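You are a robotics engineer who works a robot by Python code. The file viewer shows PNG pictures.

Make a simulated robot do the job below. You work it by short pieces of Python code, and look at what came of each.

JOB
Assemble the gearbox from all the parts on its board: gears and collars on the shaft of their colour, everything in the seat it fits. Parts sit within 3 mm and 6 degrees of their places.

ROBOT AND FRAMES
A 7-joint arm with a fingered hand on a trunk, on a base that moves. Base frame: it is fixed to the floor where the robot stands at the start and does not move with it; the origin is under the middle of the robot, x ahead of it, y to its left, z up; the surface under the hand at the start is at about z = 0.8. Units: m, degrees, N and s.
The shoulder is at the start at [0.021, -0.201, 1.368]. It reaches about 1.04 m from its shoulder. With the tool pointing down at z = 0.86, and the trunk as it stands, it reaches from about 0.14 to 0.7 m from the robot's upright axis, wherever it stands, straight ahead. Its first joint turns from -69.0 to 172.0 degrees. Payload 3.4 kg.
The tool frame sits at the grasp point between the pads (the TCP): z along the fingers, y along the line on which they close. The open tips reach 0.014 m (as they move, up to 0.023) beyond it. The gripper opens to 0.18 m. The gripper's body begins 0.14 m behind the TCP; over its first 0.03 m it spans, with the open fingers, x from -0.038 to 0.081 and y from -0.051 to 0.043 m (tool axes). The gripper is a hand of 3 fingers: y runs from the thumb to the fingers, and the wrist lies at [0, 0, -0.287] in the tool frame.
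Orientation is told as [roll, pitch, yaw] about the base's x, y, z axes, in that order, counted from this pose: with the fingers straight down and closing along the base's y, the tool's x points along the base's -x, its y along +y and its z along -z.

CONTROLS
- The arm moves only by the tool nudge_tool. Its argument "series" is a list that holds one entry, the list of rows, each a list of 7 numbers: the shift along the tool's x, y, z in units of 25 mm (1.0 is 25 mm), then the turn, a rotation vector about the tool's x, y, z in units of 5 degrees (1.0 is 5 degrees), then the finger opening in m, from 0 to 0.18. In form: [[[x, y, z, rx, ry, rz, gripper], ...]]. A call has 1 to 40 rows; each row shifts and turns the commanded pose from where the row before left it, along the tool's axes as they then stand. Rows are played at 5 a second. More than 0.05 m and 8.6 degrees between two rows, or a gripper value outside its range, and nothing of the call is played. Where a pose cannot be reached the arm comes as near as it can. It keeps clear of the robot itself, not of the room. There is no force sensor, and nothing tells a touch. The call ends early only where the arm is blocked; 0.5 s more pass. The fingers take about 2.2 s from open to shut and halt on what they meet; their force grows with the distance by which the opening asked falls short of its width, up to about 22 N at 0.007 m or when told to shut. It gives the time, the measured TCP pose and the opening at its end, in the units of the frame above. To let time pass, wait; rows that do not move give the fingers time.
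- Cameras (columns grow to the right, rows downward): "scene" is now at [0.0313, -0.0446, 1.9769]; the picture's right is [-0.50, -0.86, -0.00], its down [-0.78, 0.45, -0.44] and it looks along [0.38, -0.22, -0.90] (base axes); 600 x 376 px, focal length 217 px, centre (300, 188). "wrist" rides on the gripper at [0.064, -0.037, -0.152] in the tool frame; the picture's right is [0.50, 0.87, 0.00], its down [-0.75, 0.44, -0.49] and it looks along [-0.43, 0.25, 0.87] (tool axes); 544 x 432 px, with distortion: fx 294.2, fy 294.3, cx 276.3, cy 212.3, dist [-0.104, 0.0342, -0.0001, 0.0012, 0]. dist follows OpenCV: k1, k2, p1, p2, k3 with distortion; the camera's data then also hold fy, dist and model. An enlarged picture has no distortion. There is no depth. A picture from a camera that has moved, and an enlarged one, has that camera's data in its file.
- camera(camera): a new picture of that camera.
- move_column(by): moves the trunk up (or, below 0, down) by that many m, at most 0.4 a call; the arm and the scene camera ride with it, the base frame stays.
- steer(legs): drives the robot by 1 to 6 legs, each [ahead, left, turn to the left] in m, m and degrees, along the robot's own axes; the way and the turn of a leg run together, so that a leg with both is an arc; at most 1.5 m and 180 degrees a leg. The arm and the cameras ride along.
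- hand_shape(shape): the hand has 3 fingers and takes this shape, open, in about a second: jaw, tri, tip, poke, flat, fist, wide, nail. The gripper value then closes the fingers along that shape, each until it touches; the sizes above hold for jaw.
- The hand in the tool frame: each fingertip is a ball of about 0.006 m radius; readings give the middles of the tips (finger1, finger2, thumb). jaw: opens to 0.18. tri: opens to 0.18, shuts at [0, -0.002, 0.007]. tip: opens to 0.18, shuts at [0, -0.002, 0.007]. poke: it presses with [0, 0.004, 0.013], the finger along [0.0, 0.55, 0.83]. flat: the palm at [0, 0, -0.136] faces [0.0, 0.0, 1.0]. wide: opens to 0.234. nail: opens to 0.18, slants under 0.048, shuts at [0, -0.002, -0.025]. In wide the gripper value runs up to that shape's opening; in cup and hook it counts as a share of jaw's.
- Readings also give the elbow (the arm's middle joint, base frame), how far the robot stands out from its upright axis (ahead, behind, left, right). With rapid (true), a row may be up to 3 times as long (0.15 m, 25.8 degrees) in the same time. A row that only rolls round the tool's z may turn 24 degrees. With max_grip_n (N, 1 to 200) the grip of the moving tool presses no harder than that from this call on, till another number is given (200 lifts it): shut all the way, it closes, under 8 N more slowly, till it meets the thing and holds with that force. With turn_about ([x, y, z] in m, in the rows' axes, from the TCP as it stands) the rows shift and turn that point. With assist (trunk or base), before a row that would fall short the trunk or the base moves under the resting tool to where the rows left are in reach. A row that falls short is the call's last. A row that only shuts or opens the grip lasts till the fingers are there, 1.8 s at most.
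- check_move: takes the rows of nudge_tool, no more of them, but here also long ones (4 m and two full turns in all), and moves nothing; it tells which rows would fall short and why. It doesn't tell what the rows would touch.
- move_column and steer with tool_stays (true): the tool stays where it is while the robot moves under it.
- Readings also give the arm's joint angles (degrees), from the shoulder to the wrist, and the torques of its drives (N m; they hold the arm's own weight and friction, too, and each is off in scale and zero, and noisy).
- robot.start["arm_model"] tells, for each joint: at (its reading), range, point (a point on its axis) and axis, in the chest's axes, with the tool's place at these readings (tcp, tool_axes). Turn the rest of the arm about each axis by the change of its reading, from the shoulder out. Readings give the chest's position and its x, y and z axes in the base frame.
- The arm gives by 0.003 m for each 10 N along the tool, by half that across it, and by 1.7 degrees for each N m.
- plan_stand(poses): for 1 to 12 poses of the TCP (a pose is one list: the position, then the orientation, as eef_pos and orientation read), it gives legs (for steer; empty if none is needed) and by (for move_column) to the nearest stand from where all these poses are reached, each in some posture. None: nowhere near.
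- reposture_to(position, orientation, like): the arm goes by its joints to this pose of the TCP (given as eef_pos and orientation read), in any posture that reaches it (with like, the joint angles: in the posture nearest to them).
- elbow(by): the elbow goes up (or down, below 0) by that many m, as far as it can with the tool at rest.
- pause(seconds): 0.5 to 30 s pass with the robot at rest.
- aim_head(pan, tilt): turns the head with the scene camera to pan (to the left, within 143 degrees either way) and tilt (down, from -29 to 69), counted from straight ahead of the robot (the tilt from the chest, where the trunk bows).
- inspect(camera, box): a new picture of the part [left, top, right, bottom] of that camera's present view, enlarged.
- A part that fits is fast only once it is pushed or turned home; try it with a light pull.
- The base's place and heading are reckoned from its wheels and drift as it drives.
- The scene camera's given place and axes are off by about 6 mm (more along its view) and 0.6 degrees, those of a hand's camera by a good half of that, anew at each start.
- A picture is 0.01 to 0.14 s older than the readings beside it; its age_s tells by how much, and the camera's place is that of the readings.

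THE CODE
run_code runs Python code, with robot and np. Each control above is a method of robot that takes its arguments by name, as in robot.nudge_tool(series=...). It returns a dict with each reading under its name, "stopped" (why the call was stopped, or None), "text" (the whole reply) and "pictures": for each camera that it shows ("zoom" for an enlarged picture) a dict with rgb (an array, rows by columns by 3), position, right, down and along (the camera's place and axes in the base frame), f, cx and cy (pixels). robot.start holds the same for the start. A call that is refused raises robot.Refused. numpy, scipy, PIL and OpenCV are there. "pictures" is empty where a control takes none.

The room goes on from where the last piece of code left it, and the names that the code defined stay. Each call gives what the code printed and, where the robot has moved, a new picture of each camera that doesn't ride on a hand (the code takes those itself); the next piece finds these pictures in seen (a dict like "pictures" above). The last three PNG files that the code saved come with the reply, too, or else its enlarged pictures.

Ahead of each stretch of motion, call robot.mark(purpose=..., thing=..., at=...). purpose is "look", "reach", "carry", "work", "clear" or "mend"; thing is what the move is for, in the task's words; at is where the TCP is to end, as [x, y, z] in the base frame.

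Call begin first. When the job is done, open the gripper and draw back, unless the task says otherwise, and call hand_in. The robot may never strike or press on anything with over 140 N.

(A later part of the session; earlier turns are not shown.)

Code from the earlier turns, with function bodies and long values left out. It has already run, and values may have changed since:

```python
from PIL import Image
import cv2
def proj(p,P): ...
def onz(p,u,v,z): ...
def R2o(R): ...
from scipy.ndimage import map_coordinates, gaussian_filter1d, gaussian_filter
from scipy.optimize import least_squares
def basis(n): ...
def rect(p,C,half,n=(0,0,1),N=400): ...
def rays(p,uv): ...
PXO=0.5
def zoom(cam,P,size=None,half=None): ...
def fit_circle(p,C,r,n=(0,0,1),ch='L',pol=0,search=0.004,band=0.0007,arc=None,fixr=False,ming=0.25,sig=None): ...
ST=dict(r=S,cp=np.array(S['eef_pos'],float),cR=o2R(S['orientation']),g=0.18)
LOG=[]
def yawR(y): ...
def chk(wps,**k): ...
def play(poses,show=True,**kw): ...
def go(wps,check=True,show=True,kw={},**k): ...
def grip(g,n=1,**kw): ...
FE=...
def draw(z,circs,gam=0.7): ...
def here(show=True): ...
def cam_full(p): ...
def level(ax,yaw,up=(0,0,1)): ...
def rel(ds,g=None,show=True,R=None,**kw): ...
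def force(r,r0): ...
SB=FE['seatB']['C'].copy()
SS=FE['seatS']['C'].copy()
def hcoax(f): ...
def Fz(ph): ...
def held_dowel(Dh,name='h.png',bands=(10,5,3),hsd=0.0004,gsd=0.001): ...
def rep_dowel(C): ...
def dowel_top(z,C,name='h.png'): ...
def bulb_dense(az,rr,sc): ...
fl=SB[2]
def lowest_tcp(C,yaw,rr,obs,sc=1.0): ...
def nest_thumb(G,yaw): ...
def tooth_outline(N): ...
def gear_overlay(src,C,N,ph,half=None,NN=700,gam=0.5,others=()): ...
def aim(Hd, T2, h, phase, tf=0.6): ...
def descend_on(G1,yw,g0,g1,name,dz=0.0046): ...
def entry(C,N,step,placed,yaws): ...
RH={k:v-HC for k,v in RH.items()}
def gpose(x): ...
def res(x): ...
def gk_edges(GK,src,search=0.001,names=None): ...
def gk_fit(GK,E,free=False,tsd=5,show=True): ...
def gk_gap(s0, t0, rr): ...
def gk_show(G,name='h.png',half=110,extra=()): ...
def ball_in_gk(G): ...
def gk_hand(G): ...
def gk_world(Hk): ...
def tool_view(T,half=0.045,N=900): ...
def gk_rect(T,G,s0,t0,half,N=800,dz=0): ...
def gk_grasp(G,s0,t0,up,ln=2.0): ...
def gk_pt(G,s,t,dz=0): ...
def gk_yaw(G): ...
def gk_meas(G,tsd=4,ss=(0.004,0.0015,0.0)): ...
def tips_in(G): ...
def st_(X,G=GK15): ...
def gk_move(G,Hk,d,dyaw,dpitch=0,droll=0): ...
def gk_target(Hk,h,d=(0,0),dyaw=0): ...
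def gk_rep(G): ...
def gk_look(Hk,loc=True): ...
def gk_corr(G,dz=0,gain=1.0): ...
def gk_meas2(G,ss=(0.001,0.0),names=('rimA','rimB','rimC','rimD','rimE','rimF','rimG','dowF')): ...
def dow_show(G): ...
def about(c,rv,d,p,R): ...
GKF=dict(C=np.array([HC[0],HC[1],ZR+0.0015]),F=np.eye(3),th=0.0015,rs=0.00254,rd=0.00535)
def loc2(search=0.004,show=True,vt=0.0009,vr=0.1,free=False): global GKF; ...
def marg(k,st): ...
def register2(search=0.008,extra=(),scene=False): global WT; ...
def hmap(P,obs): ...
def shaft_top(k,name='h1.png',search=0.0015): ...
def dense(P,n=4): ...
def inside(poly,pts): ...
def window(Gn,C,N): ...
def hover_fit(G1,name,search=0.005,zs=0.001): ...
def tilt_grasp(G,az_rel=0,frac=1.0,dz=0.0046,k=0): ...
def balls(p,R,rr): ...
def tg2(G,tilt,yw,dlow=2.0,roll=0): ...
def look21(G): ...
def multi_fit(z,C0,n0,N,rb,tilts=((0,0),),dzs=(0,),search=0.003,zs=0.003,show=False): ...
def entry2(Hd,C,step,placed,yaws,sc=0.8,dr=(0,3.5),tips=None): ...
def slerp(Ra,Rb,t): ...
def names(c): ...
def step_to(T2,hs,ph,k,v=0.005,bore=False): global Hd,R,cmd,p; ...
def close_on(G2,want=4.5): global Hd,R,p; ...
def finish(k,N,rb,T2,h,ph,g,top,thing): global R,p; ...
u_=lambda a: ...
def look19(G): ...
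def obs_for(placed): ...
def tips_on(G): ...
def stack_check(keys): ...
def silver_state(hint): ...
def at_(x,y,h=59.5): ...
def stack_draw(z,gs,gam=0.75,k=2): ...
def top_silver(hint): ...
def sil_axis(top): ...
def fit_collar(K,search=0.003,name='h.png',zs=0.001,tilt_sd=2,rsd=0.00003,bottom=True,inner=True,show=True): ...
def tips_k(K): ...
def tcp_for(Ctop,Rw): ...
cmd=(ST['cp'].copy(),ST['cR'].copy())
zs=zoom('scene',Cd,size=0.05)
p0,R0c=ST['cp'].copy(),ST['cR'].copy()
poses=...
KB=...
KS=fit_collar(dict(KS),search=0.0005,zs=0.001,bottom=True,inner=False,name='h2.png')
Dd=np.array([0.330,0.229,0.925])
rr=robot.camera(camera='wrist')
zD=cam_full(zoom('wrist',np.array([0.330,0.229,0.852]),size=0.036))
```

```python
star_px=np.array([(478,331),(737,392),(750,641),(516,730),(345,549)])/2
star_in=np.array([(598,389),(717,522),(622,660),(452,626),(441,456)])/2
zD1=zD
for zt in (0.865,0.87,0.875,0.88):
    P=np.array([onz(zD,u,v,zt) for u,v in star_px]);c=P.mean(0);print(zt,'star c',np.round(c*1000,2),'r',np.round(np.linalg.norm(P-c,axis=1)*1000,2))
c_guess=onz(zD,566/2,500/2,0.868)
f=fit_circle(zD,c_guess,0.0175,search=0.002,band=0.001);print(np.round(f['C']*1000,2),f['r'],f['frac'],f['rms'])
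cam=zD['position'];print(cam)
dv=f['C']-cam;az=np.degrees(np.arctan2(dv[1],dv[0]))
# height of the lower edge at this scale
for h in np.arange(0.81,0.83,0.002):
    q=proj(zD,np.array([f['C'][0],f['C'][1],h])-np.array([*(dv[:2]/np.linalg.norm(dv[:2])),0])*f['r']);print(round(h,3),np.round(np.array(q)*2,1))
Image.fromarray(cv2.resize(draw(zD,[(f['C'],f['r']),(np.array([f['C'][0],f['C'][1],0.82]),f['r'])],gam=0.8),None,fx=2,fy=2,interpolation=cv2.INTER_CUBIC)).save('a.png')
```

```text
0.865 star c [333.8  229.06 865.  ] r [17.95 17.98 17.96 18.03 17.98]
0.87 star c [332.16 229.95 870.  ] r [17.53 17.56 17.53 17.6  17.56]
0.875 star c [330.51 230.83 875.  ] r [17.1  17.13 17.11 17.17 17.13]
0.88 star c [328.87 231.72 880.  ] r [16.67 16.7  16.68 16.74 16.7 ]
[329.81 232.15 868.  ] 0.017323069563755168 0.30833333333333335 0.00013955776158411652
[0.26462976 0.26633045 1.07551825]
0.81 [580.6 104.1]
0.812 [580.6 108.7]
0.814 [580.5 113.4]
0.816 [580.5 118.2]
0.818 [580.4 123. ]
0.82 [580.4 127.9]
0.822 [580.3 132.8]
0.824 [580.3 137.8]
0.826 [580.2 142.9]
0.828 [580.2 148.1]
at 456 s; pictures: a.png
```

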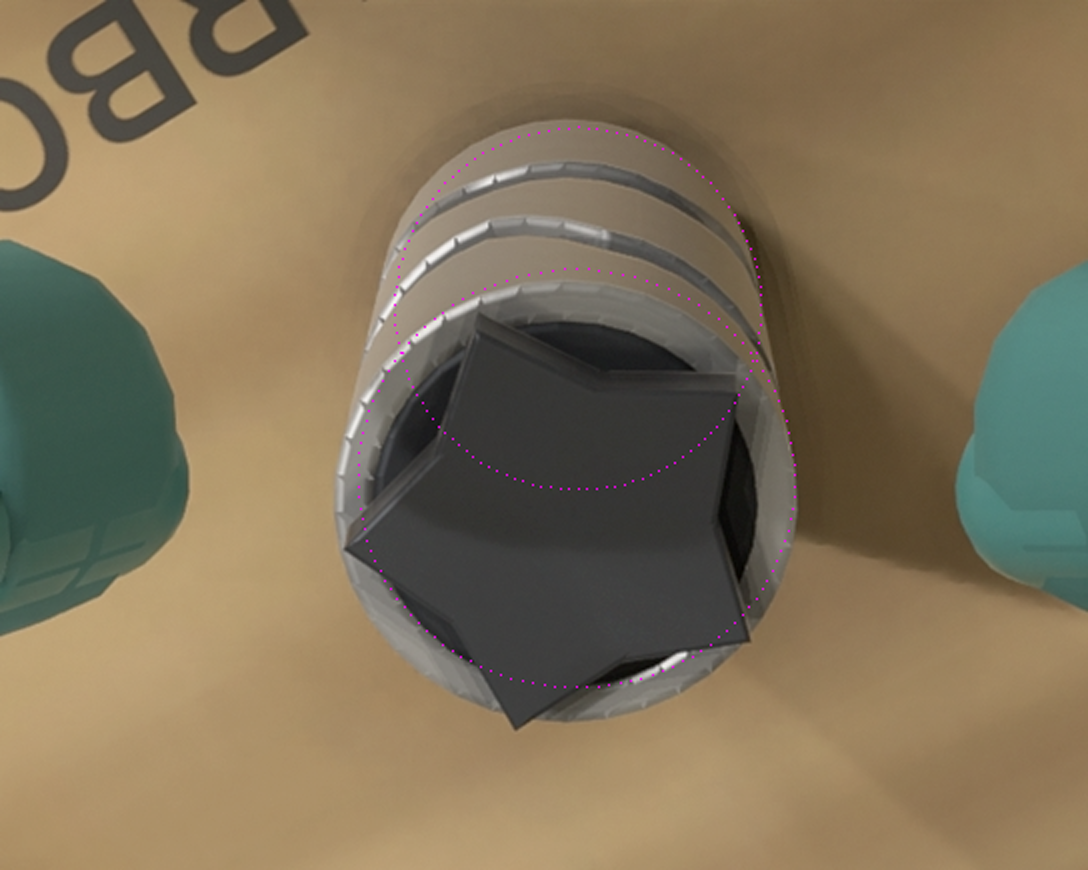

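```python
f=fit_circle(zD,onz(zD,566/2,503/2,0.868),0.0182,search=0.001,band=0.0006);print(np.round(f['C']*1000,2),f['r'],f['frac'],f['rms'])
for zt in (0.864,0.866,0.868,0.870,0.872):
    s=(cam[2]-zt)/(cam[2]-0.868);C=cam+(f['C']-cam)*s;rD=f['r']*s
    e=np.array([*(dv[:2]/np.linalg.norm(dv[:2])),0])
    hs=np.arange(0.80,0.84,0.0002);vv=np.array([proj(zD,np.array([C[0],C[1],h])-e*rD)[1]*2 for h in hs]);hb=np.interp(120,vv,hs)
    zs_=np.arange(0.86,0.89,0.0002);dd=[np.linalg.norm(np.array([onz(zD,u,v,z_) for u,v in star_px]).mean(0)[:2]-C[:2]) for z_ in zs_];zst=zs_[np.argmin(dd)]
    P=np.array([onz(zD,u,v,zst) for u,v in star_px]);print('top',zt,'axis',np.round(C[:2]*1000,1),'r',round(rD*1000,2),'lower edge',round(hb,4),'star top',round(zst,4),round(min(dd)*1000,2),'star r',np.round(np.linalg.norm(P-P.mean(0),axis=1).mean()*1000,2),np.round(np.degrees(np.arctan2(*(P-P.mean(0))[:,1::-1].T)),1))
Image.fromarray(cv2.resize(draw(zD,[(f['C'],f['r']),(np.array([f['C'][0],f['C'][1],0.82]),f['r'])],gam=0.8),None,fx=2,fy=2,interpolation=cv2.INTER_CUBIC)).save('a.png')
```

```text
[331.52 230.63 868.  ] 0.018082015518440048 0.6333333333333333 0.00011928824678977784
top 0.864 axis [332.8 229.9] r 18.43 lower edge 0.8049 star top 0.8684 0.3 star r 17.69 [ 175.1  103.8   31.3  -40.5 -112.6]
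top 0.866 axis [332.2 230.3] r 18.26 lower edge 0.8075 star top 0.8704 0.3 star r 17.52 [ 175.1  103.8   31.3  -40.5 -112.6]
top 0.868 axis [331.5 230.6] r 18.08 lower edge 0.8101 star top 0.8724 0.3 star r 17.35 [ 175.1  103.8   31.3  -40.5 -112.6]
top 0.87 axis [330.9 231. ] r 17.91 lower edge 0.8126 star top 0.8744 0.3 star r 17.18 [ 175.1  103.8   31.3  -40.5 -112.6]
top 0.872 axis [330.2 231.3] r 17.73 lower edge 0.8152 star top 0.8762 0.29 star r 17.03 [ 175.1  103.8   31.3  -40.5 -112.6]
at 456 s; pictures: a.png
```

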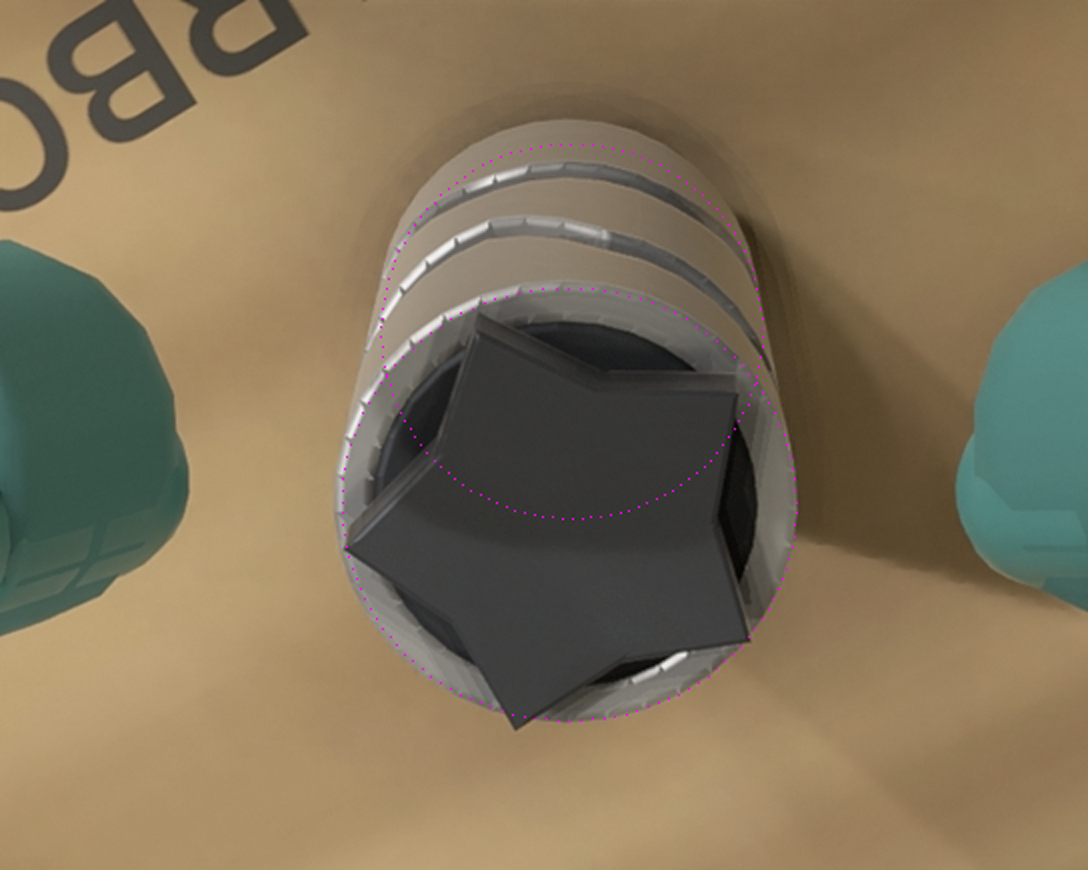

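```python
p,R=ST['cp'].copy(),ST['cR'].copy()
r=go([((0.3296,0.2316,0.90),yawR(-57),0.052),((0.3296,0.2316,0.874),yawR(-57),0.046)],v=0.015,v1=0.004,blend=0.005)
REF=LOG[-1]
p,R=here()
zD2=cam_full(zoom('wrist',np.array([0.3296,0.2316,0.856]),size=0.036))
Image.fromarray(cv2.resize(zD2['rgb'],None,fx=2,fy=2,interpolation=cv2.INTER_CUBIC)).save('a.png')
```

```text
t 457.3 pos [0.3266, 0.2318, 0.8753] ori [0.2, -0.5, -57.0] w 0.0469 stopped None
  cmd-meas mm [ 3.  -0.2 -1.3] tips [[0.0262, 0.0135, 0.0065], [-0.0251, 0.0153, 0.0081], [0.0004, -0.0294, 0.0067]] q [102.6, -16.8, -91.4, 98.7, 94.8, -86.5, 82.7] elbow [0.3865, -0.128, 1.1856] tq [19.26, 1.92, 10.0, -0.79, -0.57, 0.17, -0.09]
tcp [328.29 229.44 873.67] [  0.09  -0.28 -57.05]
at 457 s; pictures: scene, a.png
```

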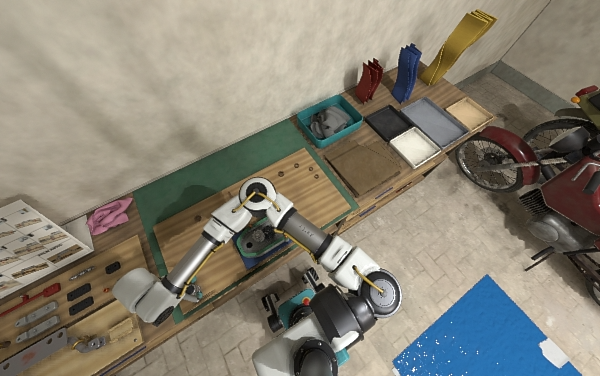

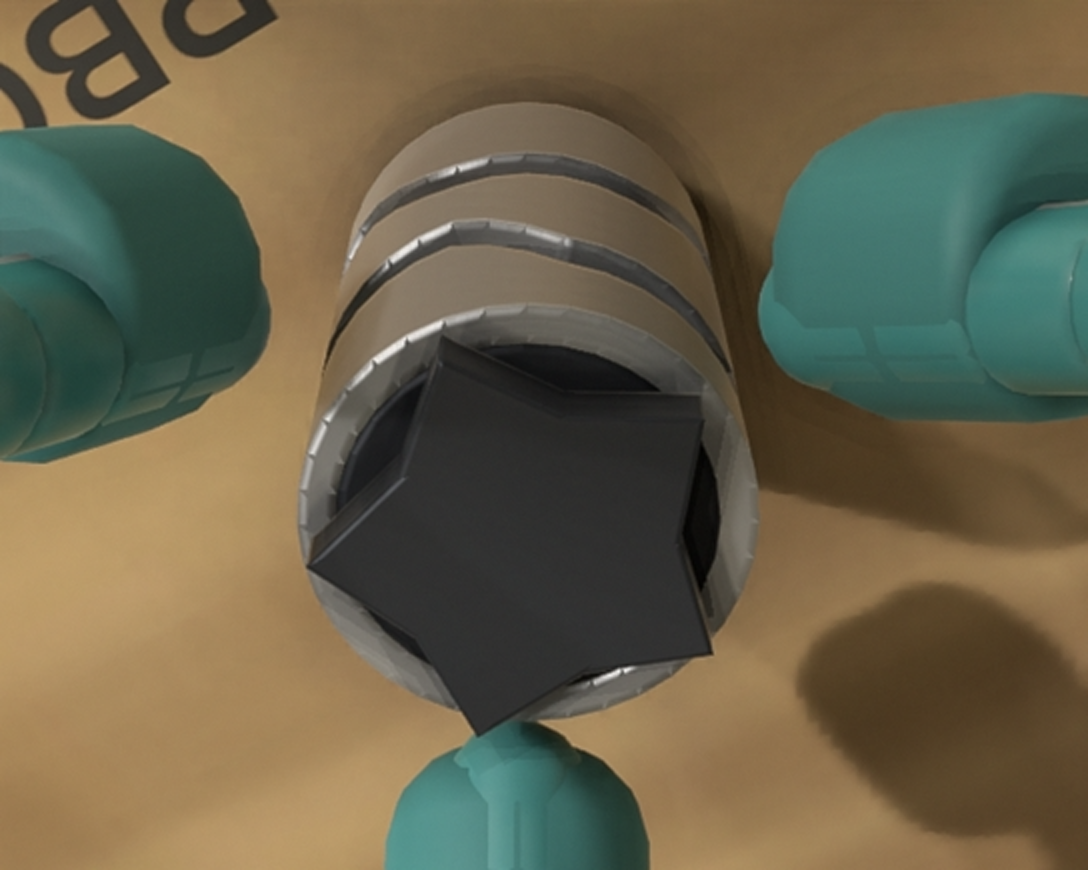

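```python
print(PXO)
zsf=cam_full(zs)
for uv in [(630,520),(885,365)]: print(np.round(onz(zsf,uv[0]/2,uv[1]/2,0.8115)*1000,1))
```

```text
0.5
[291.  258.1 811.5]
[293.5 172.3 811.5]
at 457 s; pictures: none, as the robot has not moved
```

```python
Ctx=np.array([0.295,0.215,0.8115])
zT2=cam_full(zoom('wrist',Ctx,size=0.05))
pw1=dict(rr['pictures']['wrist'])
ims=[rect(zsf,Ctx,0.055,N=550),rect(zT2,Ctx,0.055,N=550),rect(zD1,Ctx,0.055,N=550),rect(zD2,Ctx,0.055,N=550)]
Image.fromarray(np.vstack([np.hstack(ims[:2]),np.hstack(ims[2:])])).save('a.png')
```

```text
at 457 s; pictures: a.png
```

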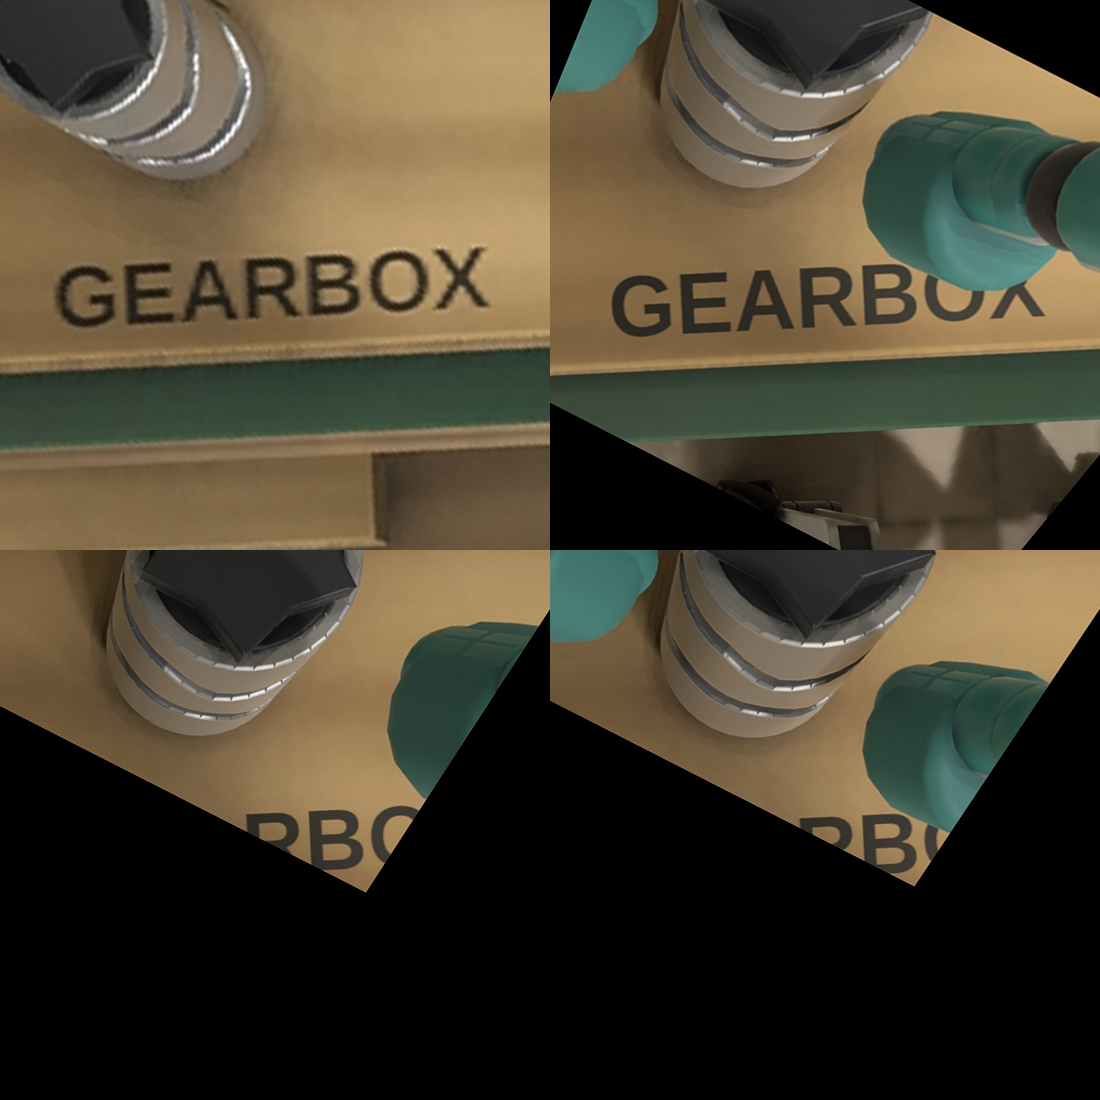

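```python
def ecc(a,b,box,mode=cv2.MOTION_TRANSLATION,init=(0,0),blur=1.5):
    A=cv2.GaussianBlur(a.astype(np.float32).mean(2),(0,0),blur);B=cv2.GaussianBlur(b.astype(np.float32).mean(2),(0,0),blur)
    x0,y0,x1,y1=box;T=A[y0:y1,x0:x1];W=np.array([[1,0,x0+init[0]],[0,1,y0+init[1]]],np.float32)
    cc,W=cv2.findTransformECC(T,B,W,mode,(3,200,1e-6),None,1)
    c=np.array([(x1-x0)/2,(y1-y0)/2,1]);return cc,W@c-(c[:2]+[x0,y0]),W[:,:2]
e1=ecc(ims[1],ims[0],(50,255,330,345),cv2.MOTION_AFFINE,(-5,-9),2.5);print(e1)
e2=ecc(ims[1],ims[2],(285,262,365,305),init=(-3,-6));print(e2)
e3=ecc(ims[1],ims[3],(285,262,365,305));print(e3)
def shifted(p,dpx):  # rect px (col,row) -> world: row down = -x, col right = -y
    return dict(p,position=p['position']+np.array([dpx[1],dpx[0],0])*0.0002)
zS=shifted(zsf,e1[1]);zA=shifted(zD1,e2[1]);zB=zD2
def star_pts(C,ph,ro,ri_,n=(0,0,1)):
    a,b,n=basis(n);t=ph+np.arange(10)*np.pi/5;r=np.where(np.arange(10)%2==0,ro,ri_)
    return np.array(C)+r[:,None]*(np.cos(t)[:,None]*a+np.sin(t)[:,None]*b)
oA=np.array([(478,331),(737,392),(750,641),(516,730),(345,549)])/2
oB=np.array([(438,359),(701,420),(712,654),(478,736),(307,567)])/2
oS=np.array([(537,322),(596,300),(631,352),(591,407),(531,393)])/2
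for nm,z_,o in (('A',zA,oA),('B',zB,oB),('S',zS,oS)):
    for zt in (0.872,0.876,0.88):
        P=np.array([onz(z_,u,v,zt) for u,v in o]);c=P.mean(0);print(nm,zt,np.round(c[:2]*1000,2),np.round(np.linalg.norm(P-c,axis=1).mean()*1000,2))
```

```text
(0.9875091120993129, array([-5.5490903, -9.3718337]), array([[ 0.99937993, -0.00220465],
       [-0.0010897 ,  0.9961112 ]], dtype=float32))
(0.9844917356451964, array([-3.40466309, -4.22711182]), array([[1., 0.],
       [0., 1.]], dtype=float32))
(0.9538084490476357, array([ 0.22018433, -0.41976929]), array([[1., 0.],
       [0., 1.]], dtype=float32))
A 0.872 [330.65 229.62] 17.38
A 0.876 [329.34 230.33] 17.04
A 0.88 [328.02 231.04] 16.7
B 0.872 [331.28 229.17] 17.51
B 0.876 [329.47 230.09] 17.06
B 0.88 [327.66 231.  ] 16.61
S 0.872 [329.62 233.33] 16.09
S 0.876 [328.66 231.73] 16.02
S 0.88 [327.71 230.14] 15.94
at 457 s; pictures: none, as the robot has not moved
```

```python
AX0=np.array([0.3286,0.2306])
def low_edge(z,C,r,n=(0,0,1),half=75,band=0.0007,search=0.001):
    a,b,n=basis(n);dv=z['position']-np.array(C);az=np.degrees(np.arctan2(dv@b,dv@a))
    c=z['rgb'].astype(float);gi=np.clip(c[...,2]/(c[...,0]+1),0,1.2)*200
    zz=dict(z,rgb=np.stack([gi]*3,-1))
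    return fit_circle(zz,C,r,n=n,arc=[az-half,az+half],search=search,band=band,pol=-1,fixr=True,ming=0.05)
fl_={}
ims=[]
for nm,z_ in (('A',zA),('B',zB),('S',zS)):
    f=low_edge(z_,np.array([*AX0,0.8175]),0.0171);fl_[nm]=f;print(nm,np.round(f['C']*1000,2),round(f['frac'],2),round(f['rms']*1000,3),len(f['uv']))
    im=draw(z_,[],gam=0.8).copy()
    for u,v in f['uv']: cv2.circle(im,(int(u),int(v)),0,(255,0,255),-1)
    u,v=proj(z_,np.array([*AX0,0.8175]));s=110 if nm!='S' else 45
    ims.append(cv2.resize(im[max(0,int(v)-s):int(v)+s,int(u)-s:int(u)+s],(500,500),interpolation=cv2.INTER_CUBIC))
Image.fromarray(np.hstack(ims)).save('a.png')
```

```text
A [327.99 230.76 817.5 ] 0.76 0.14 57
B [328.1  230.68 817.5 ] 0.76 0.145 57
S [328.13 230.44 817.5 ] 0.76 0.079 57
at 457 s; pictures: a.png
```

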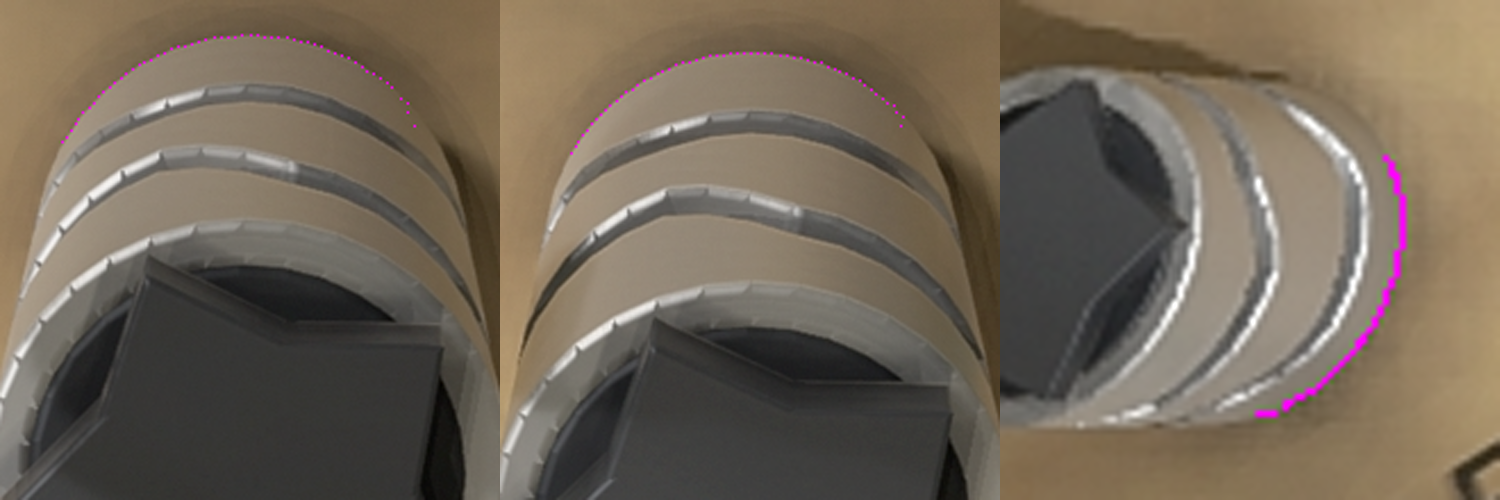

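```python
def star_edges(z,C,ph,ro,ri_,n=(0,0,1),band=0.0005):
    P=star_pts(C,ph,ro,ri_,n);a,b,n=basis(n);I=np.log(z['rgb'].astype(float).mean(2)+8);dv=z['position']-np.array(C);dv=dv-n*(dv@n);dv/=np.linalg.norm(dv)
    px=np.linalg.norm(np.array(C)-z['position'])/z['f'];s=np.arange(-band-0.0004,band+0.0004,px/2);out=[];ids=[]
    for i in range(10):
        A,B=P[i],P[(i+1)%10];t=(B-A)/np.linalg.norm(B-A);o=np.cross(t,n)
        if o@dv>0.05: continue
        for w in np.linspace(0.12,0.88,10):
            X=A+(B-A)*w+o*s[:,None];uv=proj(z,X)-PXO;g=gaussian_filter1d(map_coordinates(I,[uv[:,1],uv[:,0]],order=1,mode='nearest'),2.2,order=1);g[np.abs(s)>band]=-1
            k=g.argmax()
            if g[k]>0.02 and g[k-1]>-1 and g[k+1]>-1:
                off=0.5*(g[k-1]-g[k+1])/min(g[k-1]-2*g[k]+g[k+1],-1e-9);out.append(proj(z,A+(B-A)*w+o*(s[k]+off*px/2)));ids.append(i)
    return np.array(out),np.array(ids)
def onplane(z,uv,C,n):
    d=rays(z,uv);t=((C-z['position'])@n)/(d@n);return z['position']+d*t[:,None]
def star_res(z,uv,ids,C,ph,ro,ri_,n):
    P=star_pts(C,ph,ro,ri_,n);X=onplane(z,uv,C,n);A=P[ids];B=P[(ids+1)%10];o=np.cross(B-A,n);o/=np.linalg.norm(o,axis=1)[:,None];return ((X-A)*o).sum(1)
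def circ_res(z,uv,C,r,n): return np.linalg.norm(onplane(z,uv,C,n)-C,axis=1)-r
UP=np.array([0,0,1.]);print(basis(UP))
Pin=np.array([onz(zA,u,v,0.8783) for u,v in star_in]);Po=np.array([onz(zA,u,v,0.8783) for u,v in oA]);c=Po.mean(0)
ri0=np.linalg.norm(Pin-c,axis=1).mean();ro0=np.linalg.norm(Po-c,axis=1).mean();ph0=np.radians(31.4);print(ri0,ro0,c)
DD={}
for nm,z_ in (('A',zA),('B',zB),('S',zS)):
    o={'A':oA,'B':oB,'S':oS}[nm];c_=np.array([onz(z_,u,v,0.8783) for u,v in o]).mean(0)
    uv,ids=star_edges(z_,c_,ph0,ro0,ri0,band=0.0005 if nm!='S' else 0.001)
    dv=np.array([*AX0,0])-z_['position'];az=np.degrees(np.arctan2(dv[1],dv[0]))
    ft=fit_circle(z_,np.array([*AX0,0.8737]),0.01755,arc=[az-95,az+95],search=0.0006,band=0.0005,fixr=True)
    fb=low_edge(z_,np.array([0.3284,0.2306,0.8175]),0.0175,half=65,search=0)
    DD[nm]=(z_,uv,ids,ft['uv'],fb['uv']);print(nm,len(uv),len(ft['uv']),len(fb['uv']))
def res(x,split=False):
    o=[]
    for nm,(z_,uv,ids,ut,ub) in DD.items():
        w=1/0.00006 if nm!='S' else 1/0.0003
        q=dict(z_,position=z_['position']+(x[9:12] if nm=='A' else x[12:15] if nm=='S' else 0))
        o+=[star_res(q,uv,ids,np.array([x[0],x[1],x[2]]),x[3],x[4],x[5],UP)*w,circ_res(q,ut,np.array([x[0],x[1],x[6]]),x[7],UP)*w/1.5,circ_res(q,ub,np.array([x[0],x[1],x[8]]),x[7],UP)*w/1.5]
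    if split: return o
    return np.concatenate(o+[x[9:12]/[0.00005,0.00005,0.0002],x[12:15]/0.00006])
sol=least_squares(res,[*AX0,0.8783,ph0,ro0,ri0,0.8737,0.0175,0.8175]+[0]*6,x_scale=0.001,loss='soft_l1');x=sol.x
print(np.round(x*1000,2));print([round(float(np.sqrt((o**2).mean())),2) for o in res(x,True)])
DM=dict(hs=x[2]-0.8115,ro=x[4],ri=x[5],ht=x[6]-0.8115,r=x[7],hb=x[8]-0.8115);print({k:round(v*1000,2) for k,v in DM.items()})
DP=dict(B=np.array([x[0],x[1],0.8115]),n=UP.copy(),ph=x[3])
print('in tool',np.round(R.T@(DP['B']+[0,0,DM['ht']]-p)*1000,2))
```

```text
(array([1., 0., 0.]), array([0., 1., 0.]), array([0., 0., 1.]))
0.011418108870356372 0.016845930580568103 [0.3285829  0.23073458 0.8783    ]
A 27 71 65
B 33 52 62
S 34 0 53
[ 3.2857e+02  2.3062e+02  8.7794e+02  5.4840e+02  1.7070e+01  1.1610e+01
  8.7346e+02  1.7790e+01  8.1863e+02  2.0000e-02 -1.7000e-01 -3.4000e-01
  9.0000e-02  1.0000e-02  2.0000e-02]
[1.23, 2.77, 1.01, 1.05, 1.6, 0.65, 0.87, nan, 0.2]
{'hs': np.float64(66.44), 'ro': np.float64(17.07), 'ri': np.float64(11.61), 'ht': np.float64(61.96), 'r': np.float64(17.79), 'hb': np.float64(7.13)}
in tool [0.84 0.88 0.21]
at 457 s; pictures: none, as the robot has not moved
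```

```python
def fit_drum(D,search=0.0015,name='h.png',low='ratio',zs=0.001,tilt_sd=3,band=0.0005,lowhalf=62,show=True):
    B0,n0,ph0_=D['B'].copy(),D['n'].copy(),D['ph']
    z=cam_full(zoom('wrist',B0+n0*0.043,size=0.031))
    c=z['rgb'].astype(int);teal=cv2.dilate(((c[...,1]-c[...,0]>24)&(c[...,2]-c[...,0]>20)).astype(np.uint8),np.ones((7,7)))>0
    def keep(uv):
        Q=np.round(uv-PXO).astype(int);return ~teal[Q[:,1].clip(0,teal.shape[0]-1),Q[:,0].clip(0,teal.shape[1]-1)]
    def pose(x):
        n=n0+np.array([x[3],x[4],0]);n/=np.linalg.norm(n);T=B0+n0*DM['ht']+x[:3];return T-n*DM['ht'],n,ph0_+x[5]
    x=np.zeros(6)
    for it,bd in enumerate([max(search,band),band,band*0.7]):
        B,n,ph=pose(x);a,b,_=basis(n);dv=B-z['position'];az=np.degrees(np.arctan2(dv@b,dv@a))
        uv,ids=star_edges(z,B+n*DM['hs'],ph,DM['ro'],DM['ri'],n,band=bd);k=keep(uv);uv,ids=uv[k],ids[k]
        ut=fit_circle(z,B+n*DM['ht'],DM['r'],n=n,arc=[az-95,az+95],search=search*(it==0),band=band,fixr=True)['uv'];ut=ut[keep(ut)]
        if low=='ratio': ub=low_edge(z,B+n*DM['hb'],DM['r'],n=n,half=lowhalf,search=search*(it==0),band=band)['uv']
        elif low is None: ub=np.zeros((0,2))
        else: ub=fit_circle(z,B+n*DM['hb'],DM['r'],n=n,arc=[az+180-lowhalf,az+180+lowhalf],search=search*(it==0),band=band,fixr=True,pol=low,ming=0.1)['uv']
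        if len(ub): ub=ub[keep(ub)]
        def res(x,split=False):
            B,n,ph=pose(x);o=[star_res(z,uv,ids,B+n*DM['hs'],ph,DM['ro'],DM['ri'],n)/0.00006,circ_res(z,ut,B+n*DM['ht'],DM['r'],n)/0.00012,circ_res(z,ub,B+n*DM['hb'],DM['r'],n)/0.00009]
            return o if split else np.concatenate(o+[[x[2]/zs*3],x[3:5]/np.radians(tilt_sd)])
        x=least_squares(res,x,x_scale=[.001]*3+[.01]*3,loss='soft_l1').x
    B,n,ph=pose(x);im=draw(z,[(B+n*DM['ht'],DM['r'],n),(B+n*DM['hb'],DM['r'],n),(B,0.013,n)],gam=0.7).copy()
    for u,v in np.vstack([uv,ub]): cv2.circle(im,(int(u),int(v)),0,(0,255,255),-1)
    Image.fromarray(cv2.resize(im,None,fx=1.8,fy=1.8,interpolation=cv2.INTER_CUBIC)).save(name)
    if show: print('drum foot',np.round(B*1000,2),'tilt',np.round(np.degrees(n[:2]),2),'ph',round(np.degrees(ph),1),'n',[len(uv),len(ut),len(ub)],'rms',[round(float(np.sqrt((o**2).mean())),1) if len(o) else 0 for o in res(x,True)],'top in tool',np.round(ST['cR'].T@(B+n*DM['ht']-ST['cp'])*1000,2))
    return dict(B=B,n=n,ph=ph,z=z)
D0=fit_drum(DP,search=0.0005)
d=R@np.array([0.00084,0.00088,0.0005])
r=play([(p+d,R,0.040)])
p,R=here()
D1=fit_drum(DP,search=0.0015)
```

```text
drum foot [328.54 230.57 811.53] tilt [-0.01  0.05] ph 31.3 n [31, 52, 61] rms [1.2, 0.6, 0.6] top in tool [0.87 0.86 0.18]
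t 458.1 pos [0.3281, 0.2324, 0.8742] ori [0.2, -0.5, -57.0] w 0.0396 stopped None
  cmd-meas mm [ 0.5 -1.8 -1. ] tips [[0.0218, 0.0125, 0.0062], [-0.0207, 0.0118, 0.0063], [0.0008, -0.0246, 0.0063]] q [102.5, -16.9, -91.5, 98.6, 94.7, -86.4, 82.7] elbow [0.3869, -0.1295, 1.1799] tq [20.1, 1.57, 10.43, -0.78, -0.38, 0.01, -0.1]
tcp [329.11 230.37 872.4 ] [  0.06  -0.32 -56.99]
drum foot [329.13 230.71 811.42] tilt [-0.09  0.15] ph 31.4 n [27, 36, 62] rms [1.1, 0.6, 0.6] top in tool [ 0.47  0.22 -0.99]
at 458 s; pictures: scene, h.png
```

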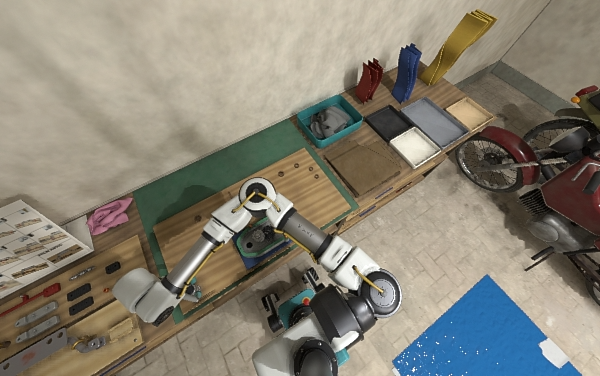

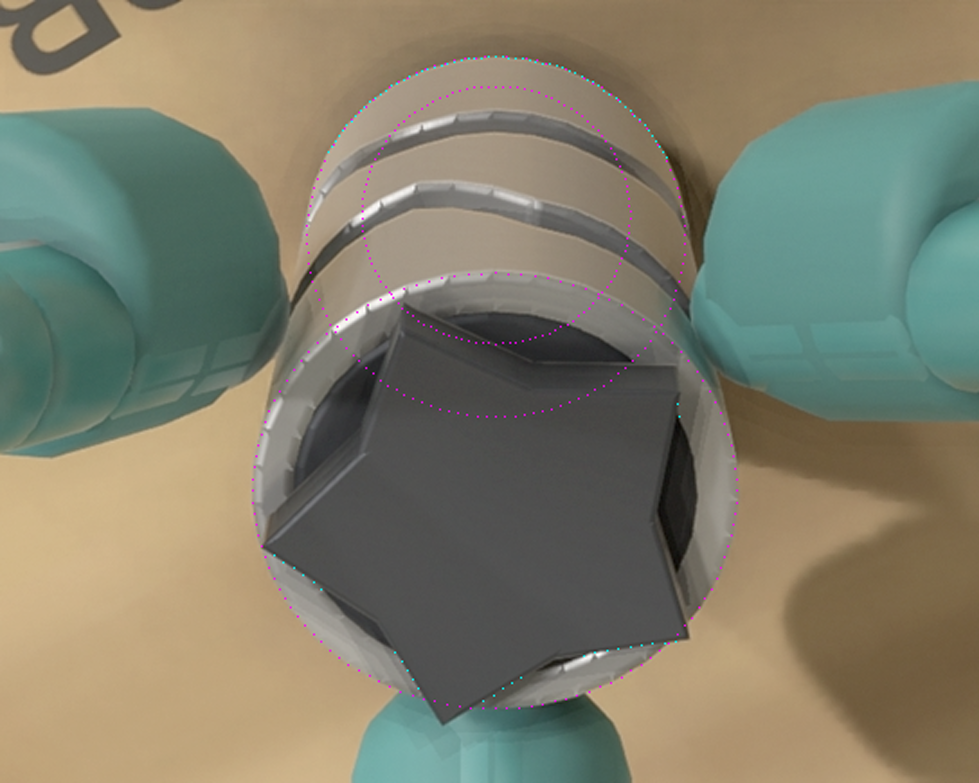

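```python
r=grip(0.0,max_grip_n=11)
REF=LOG[-1]
p,R=here()
D2=fit_drum(D1,search=0.002)
```

```text
t 459.3 pos [0.3281, 0.2325, 0.8741] ori [0.3, -0.5, -57.0] w 0.0331 stopped None
  cmd-meas mm [ 1.  -2.1 -1.7] tips [[0.0187, 0.0109, 0.0068], [-0.0179, 0.0113, 0.0071], [0.0004, -0.0208, 0.0063]] q [102.5, -16.9, -91.5, 98.6, 94.7, -86.4, 82.7] elbow [0.3869, -0.1295, 1.1799] tq [19.88, 2.86, 10.36, -0.5, -0.62, 0.02, -0.08]
tcp [329.07 230.52 872.31] [  0.09  -0.32 -56.99]
drum foot [329.16 230.63 811.48] tilt [0.44 0.33] ph 31.6 n [28, 26, 62] rms [0.9, 0.4, 0.5] top in tool [ 0.08  0.72 -1.12]
at 459 s; pictures: scene, h.png
```

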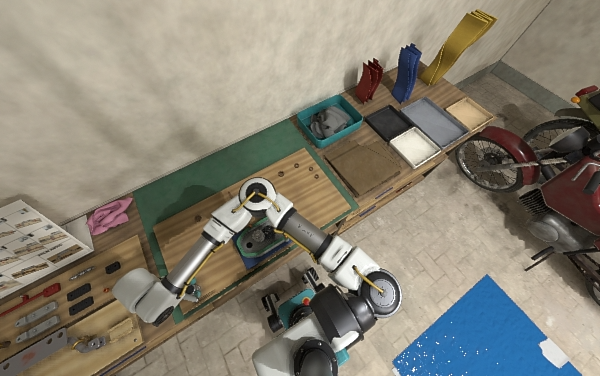

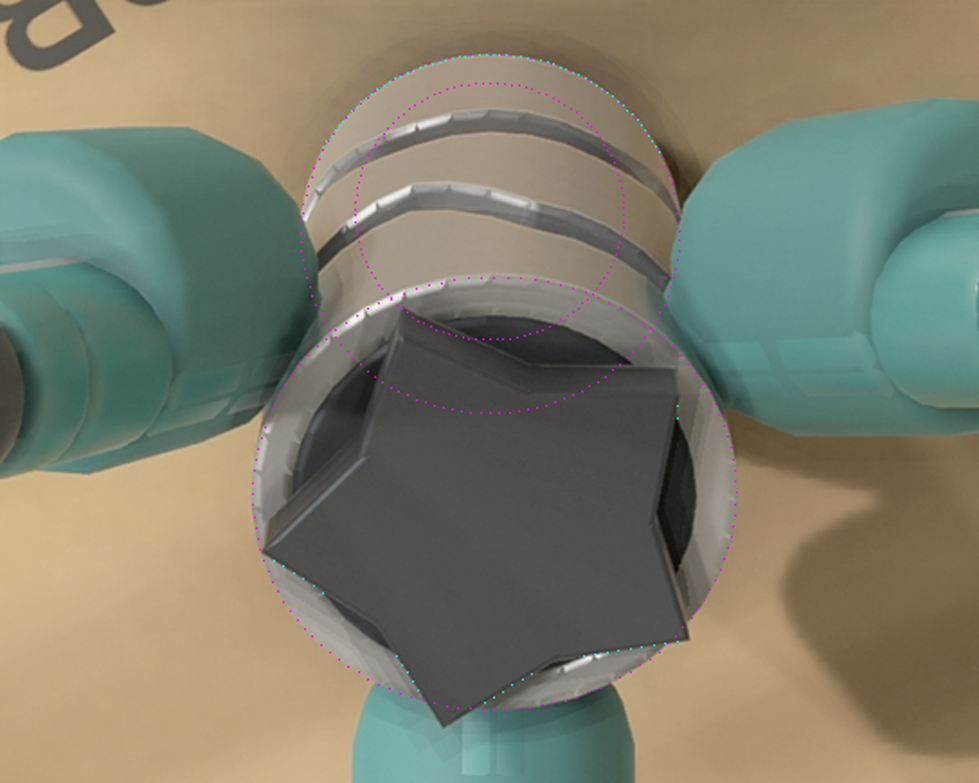

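```python
SD=FE['seatD']['C'].copy()
robot.mark(purpose='carry',thing='shift drum',at=[float(SD[0]),float(SD[1]),float(fl-0.007+0.061)])
def in_tool(D): return dict(B=ST['cR'].T@(D['B']-ST['cp']),n=ST['cR'].T@D['n'],a=ST['cR'].T@star_pts(np.zeros(3),D['ph'],1,1,D['n'])[0])
def from_tool(T):
    n=ST['cR']@T['n'];a,b,_=basis(n);v=ST['cR']@T['a'];return dict(B=ST['cp']+ST['cR']@T['B'],n=n,ph=np.arctan2(v@b,v@a))
DT=in_tool(D2)
r=rel([[0,0,3],[0,0,10],[0,0,22]])
print('F',force(LOG[-1],REF))
p,R=here()
D3=fit_drum(from_tool(DT),search=0.0015);print(np.round(in_tool(D3)['B']*1000,2),np.round(DT['B']*1000,2))
```

```text
t 460.5 pos [0.3277, 0.233, 0.8958] ori [0.2, -0.5, -57.0] w 0.033 stopped None
  cmd-meas mm [ 1.4 -2.5 -1.5] tips [[0.0187, 0.0109, 0.0068], [-0.0179, 0.0113, 0.0071], [0.0004, -0.0208, 0.0063]] q [103.9, -16.8, -89.2, 98.2, 96.3, -88.2, 82.4] elbow [0.3854, -0.1315, 1.1933] tq [21.15, 2.94, 11.55, -0.8, -0.55, 0.0, -0.08]
F [ 0.8  0.5 -3.5]
tcp [329.83 230.66 896.36] [  0.1   -0.26 -56.98]
drum foot [329.57 230.34 835.44] tilt [0.59 0.69] ph 31.7 n [28, 52, 61] rms [1.0, 0.5, 0.8] top in tool [ 0.15  0.56 -1.03]
[ 0.16 -0.5  60.92] [3.800e-01 4.000e-02 6.083e+01]
at 460 s; pictures: scene, h.png
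```

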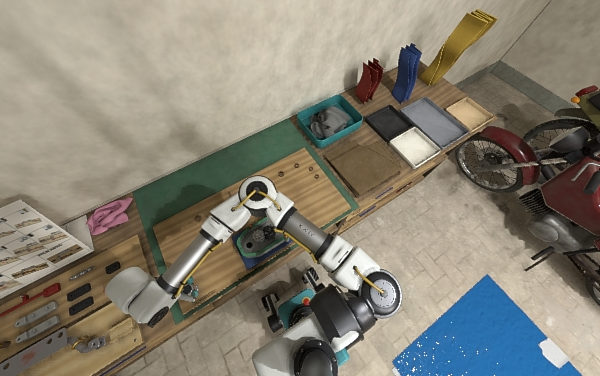

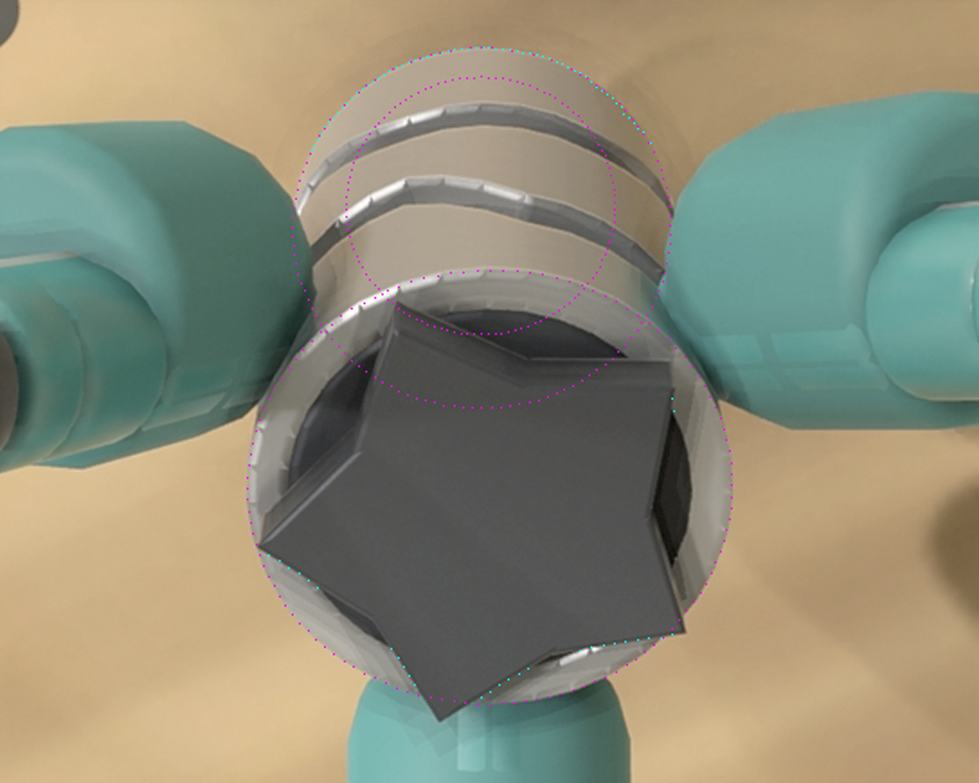

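```python
DT=in_tool(D3);Rl=level(DT['n'],-57);print(R2o(Rl))
def tcp_foot(Bw,Rw): return np.array(Bw)-Rw@DT['B']
pe=tcp_foot([SD[0],SD[1]+0.003,0.868],Rl)
r=go([((0.333,0.215,0.948),Rl),((pe[0]-0.002,pe[1]+0.006,0.950),Rl),(pe,Rl)],v=0.035,v1=0.004,blend=0.03)
REF=LOG[-1]
p,R=loc2(search=0.004)
rr=robot.camera(camera='wrist');Image.fromarray(rr['pictures']['wrist']['rgb']).save('c.png')
D4=fit_drum(from_tool(DT),search=0.001,low=0);print(np.round(in_tool(D4)['B']*1000,2),np.round(DT['B']*1000,2),'foot-seat',np.round((D4['B']-SD)*1000,2))
```

```text
[ 9.77575176e-01 -6.50349678e-03 -5.70000555e+01]
t 463.7 pos [0.3763, -0.0156, 0.9268] ori [0.7, 0.0, -57.0] w 0.033 stopped None
  cmd-meas mm [ 3.4 -2.3  2.1] tips [[0.0182, 0.0114, 0.0071], [-0.0194, 0.0106, 0.0073], [0.0, -0.0216, 0.0056]] q [105.1, 21.4, -84.8, 130.3, 100.4, -91.3, 76.8] elbow [0.3971, -0.3796, 1.2012] tq [22.21, 0.14, 10.2, -1.55, -0.7, 0.13, 0.01]
loc {'Ct': 0.4, 'Cb': 0.5, 'Dt': 0.1, 'Db': 0.2, 'Et': 0.2, 'Eb': 0.2, 'Ft': 0.1, 'Fb': 0.2, 'Gt': 0.2, 'Gb': 0.2} dv [-2.4 -2.   1. ] [-0.13 -0.1   0.02] 
 tcp [377.95 -19.32 927.27] [  0.73   0.08 -57.05] 
drum foot [377.91 -19.12 866.56] tilt [ 0.04 -0.22] ph 31.0 n [33, 43, 58] rms [2.4, 0.5, 0.7] top in tool [-0.04 -0.   -1.26]
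[ 0.1  -0.69 60.7 ] [ 0.16 -0.5  60.92] foot-seat [-2.13  1.34 28.93]
at 464 s; pictures: scene, c.png, h.png
```

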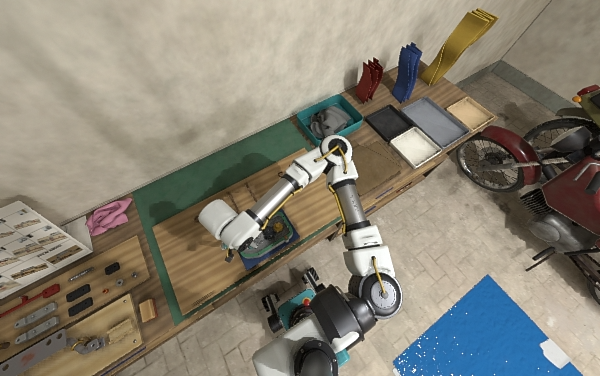

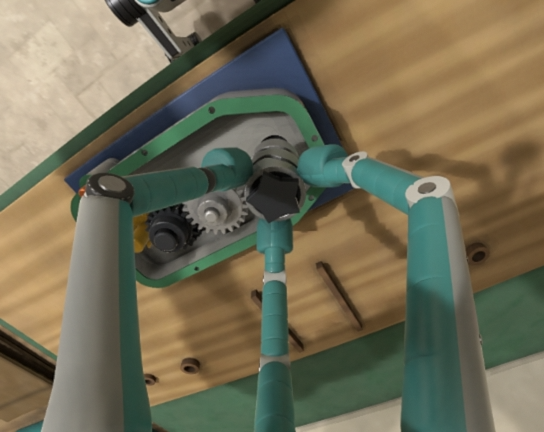

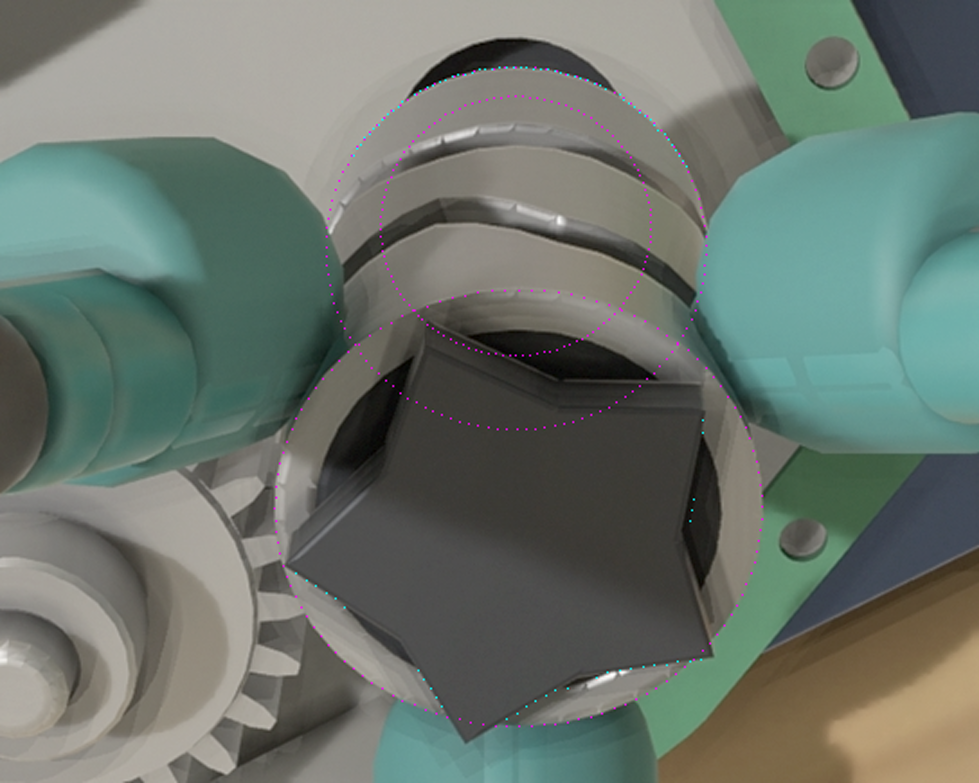

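```python
z=D4['z'];dv=z['position']-SD;az=np.degrees(np.arctan2(dv[1],dv[0]))
f=fit_circle(z,SD,FE['seatD']['r'],arc=[az-48,az+48],search=0.001,band=0.0005,fixr=True,pol=1);off=f['C']-SD;print('seat off',np.round(off*1000,2),f['frac'],f['rms'])
DT=in_tool(D4);Rl=level(DT['n'],R)
pe=tcp_foot(SD+[off[0]*0.7,off[1]*0.7,0.0022],Rl)
r=go([((pe[0],pe[1],pe[2]+0.014),Rl),(pe,Rl)],v=0.010,v0=0.006,v1=0.003,blend=0.004)
REF=LOG[-1]
p,R=loc2(search=0.003)
D5=fit_drum(from_tool(DT),search=0.0004,low=0);print(np.round(in_tool(D5)['B']*1000,2),np.round(DT['B']*1000,2),'foot-seat',np.round((D5['B']-SD)*1000,2),np.round((from_tool(DT)['B']-SD)*1000,2))
```

```text
seat off [0.07 0.18 0.  ] 1.0 2.3757218599908462e-05
t 464.8 pos [0.3798, -0.0158, 0.9028] ori [0.8, -0.3, -56.9] w 0.033 stopped None
  cmd-meas mm [ 0.3 -4.5 -2.3] tips [[0.0182, 0.0114, 0.0071], [-0.0194, 0.0106, 0.0073], [0.0, -0.0216, 0.0056]] q [102.9, 21.3, -87.5, 130.8, 96.3, -90.3, 77.1] elbow [0.4009, -0.3797, 1.1859] tq [21.92, 0.14, 10.19, -1.04, -0.76, 0.17, -0.02]
loc {'Ct': 0.5, 'Cb': 0.5, 'Dt': 0.3, 'Db': 0.2, 'Et': 0.1, 'Eb': 0.4, 'Ft': 0.1, 'Gt': 0.4, 'Gb': 0.4} dv [-0.9  0.2  0. ] [-0.02  0.07  0.04] 
 tcp [380.38 -19.11 901.37] [  0.85  -0.32 -57.08] 
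drum foot [381.06 -19.02 840.58] tilt [-0.63 -0.19] ph 31.2 n [30, 53, 47] rms [1.6, 0.6, 0.7] top in tool [-0.1  -0.05 -1.16]
[ 5.00e-02 -2.80e-01  6.08e+01] [ 0.1  -0.69 60.7 ] foot-seat [1.02 1.44 2.94] [0.64 1.26 3.03]
at 465 s; pictures: scene, h.png
```

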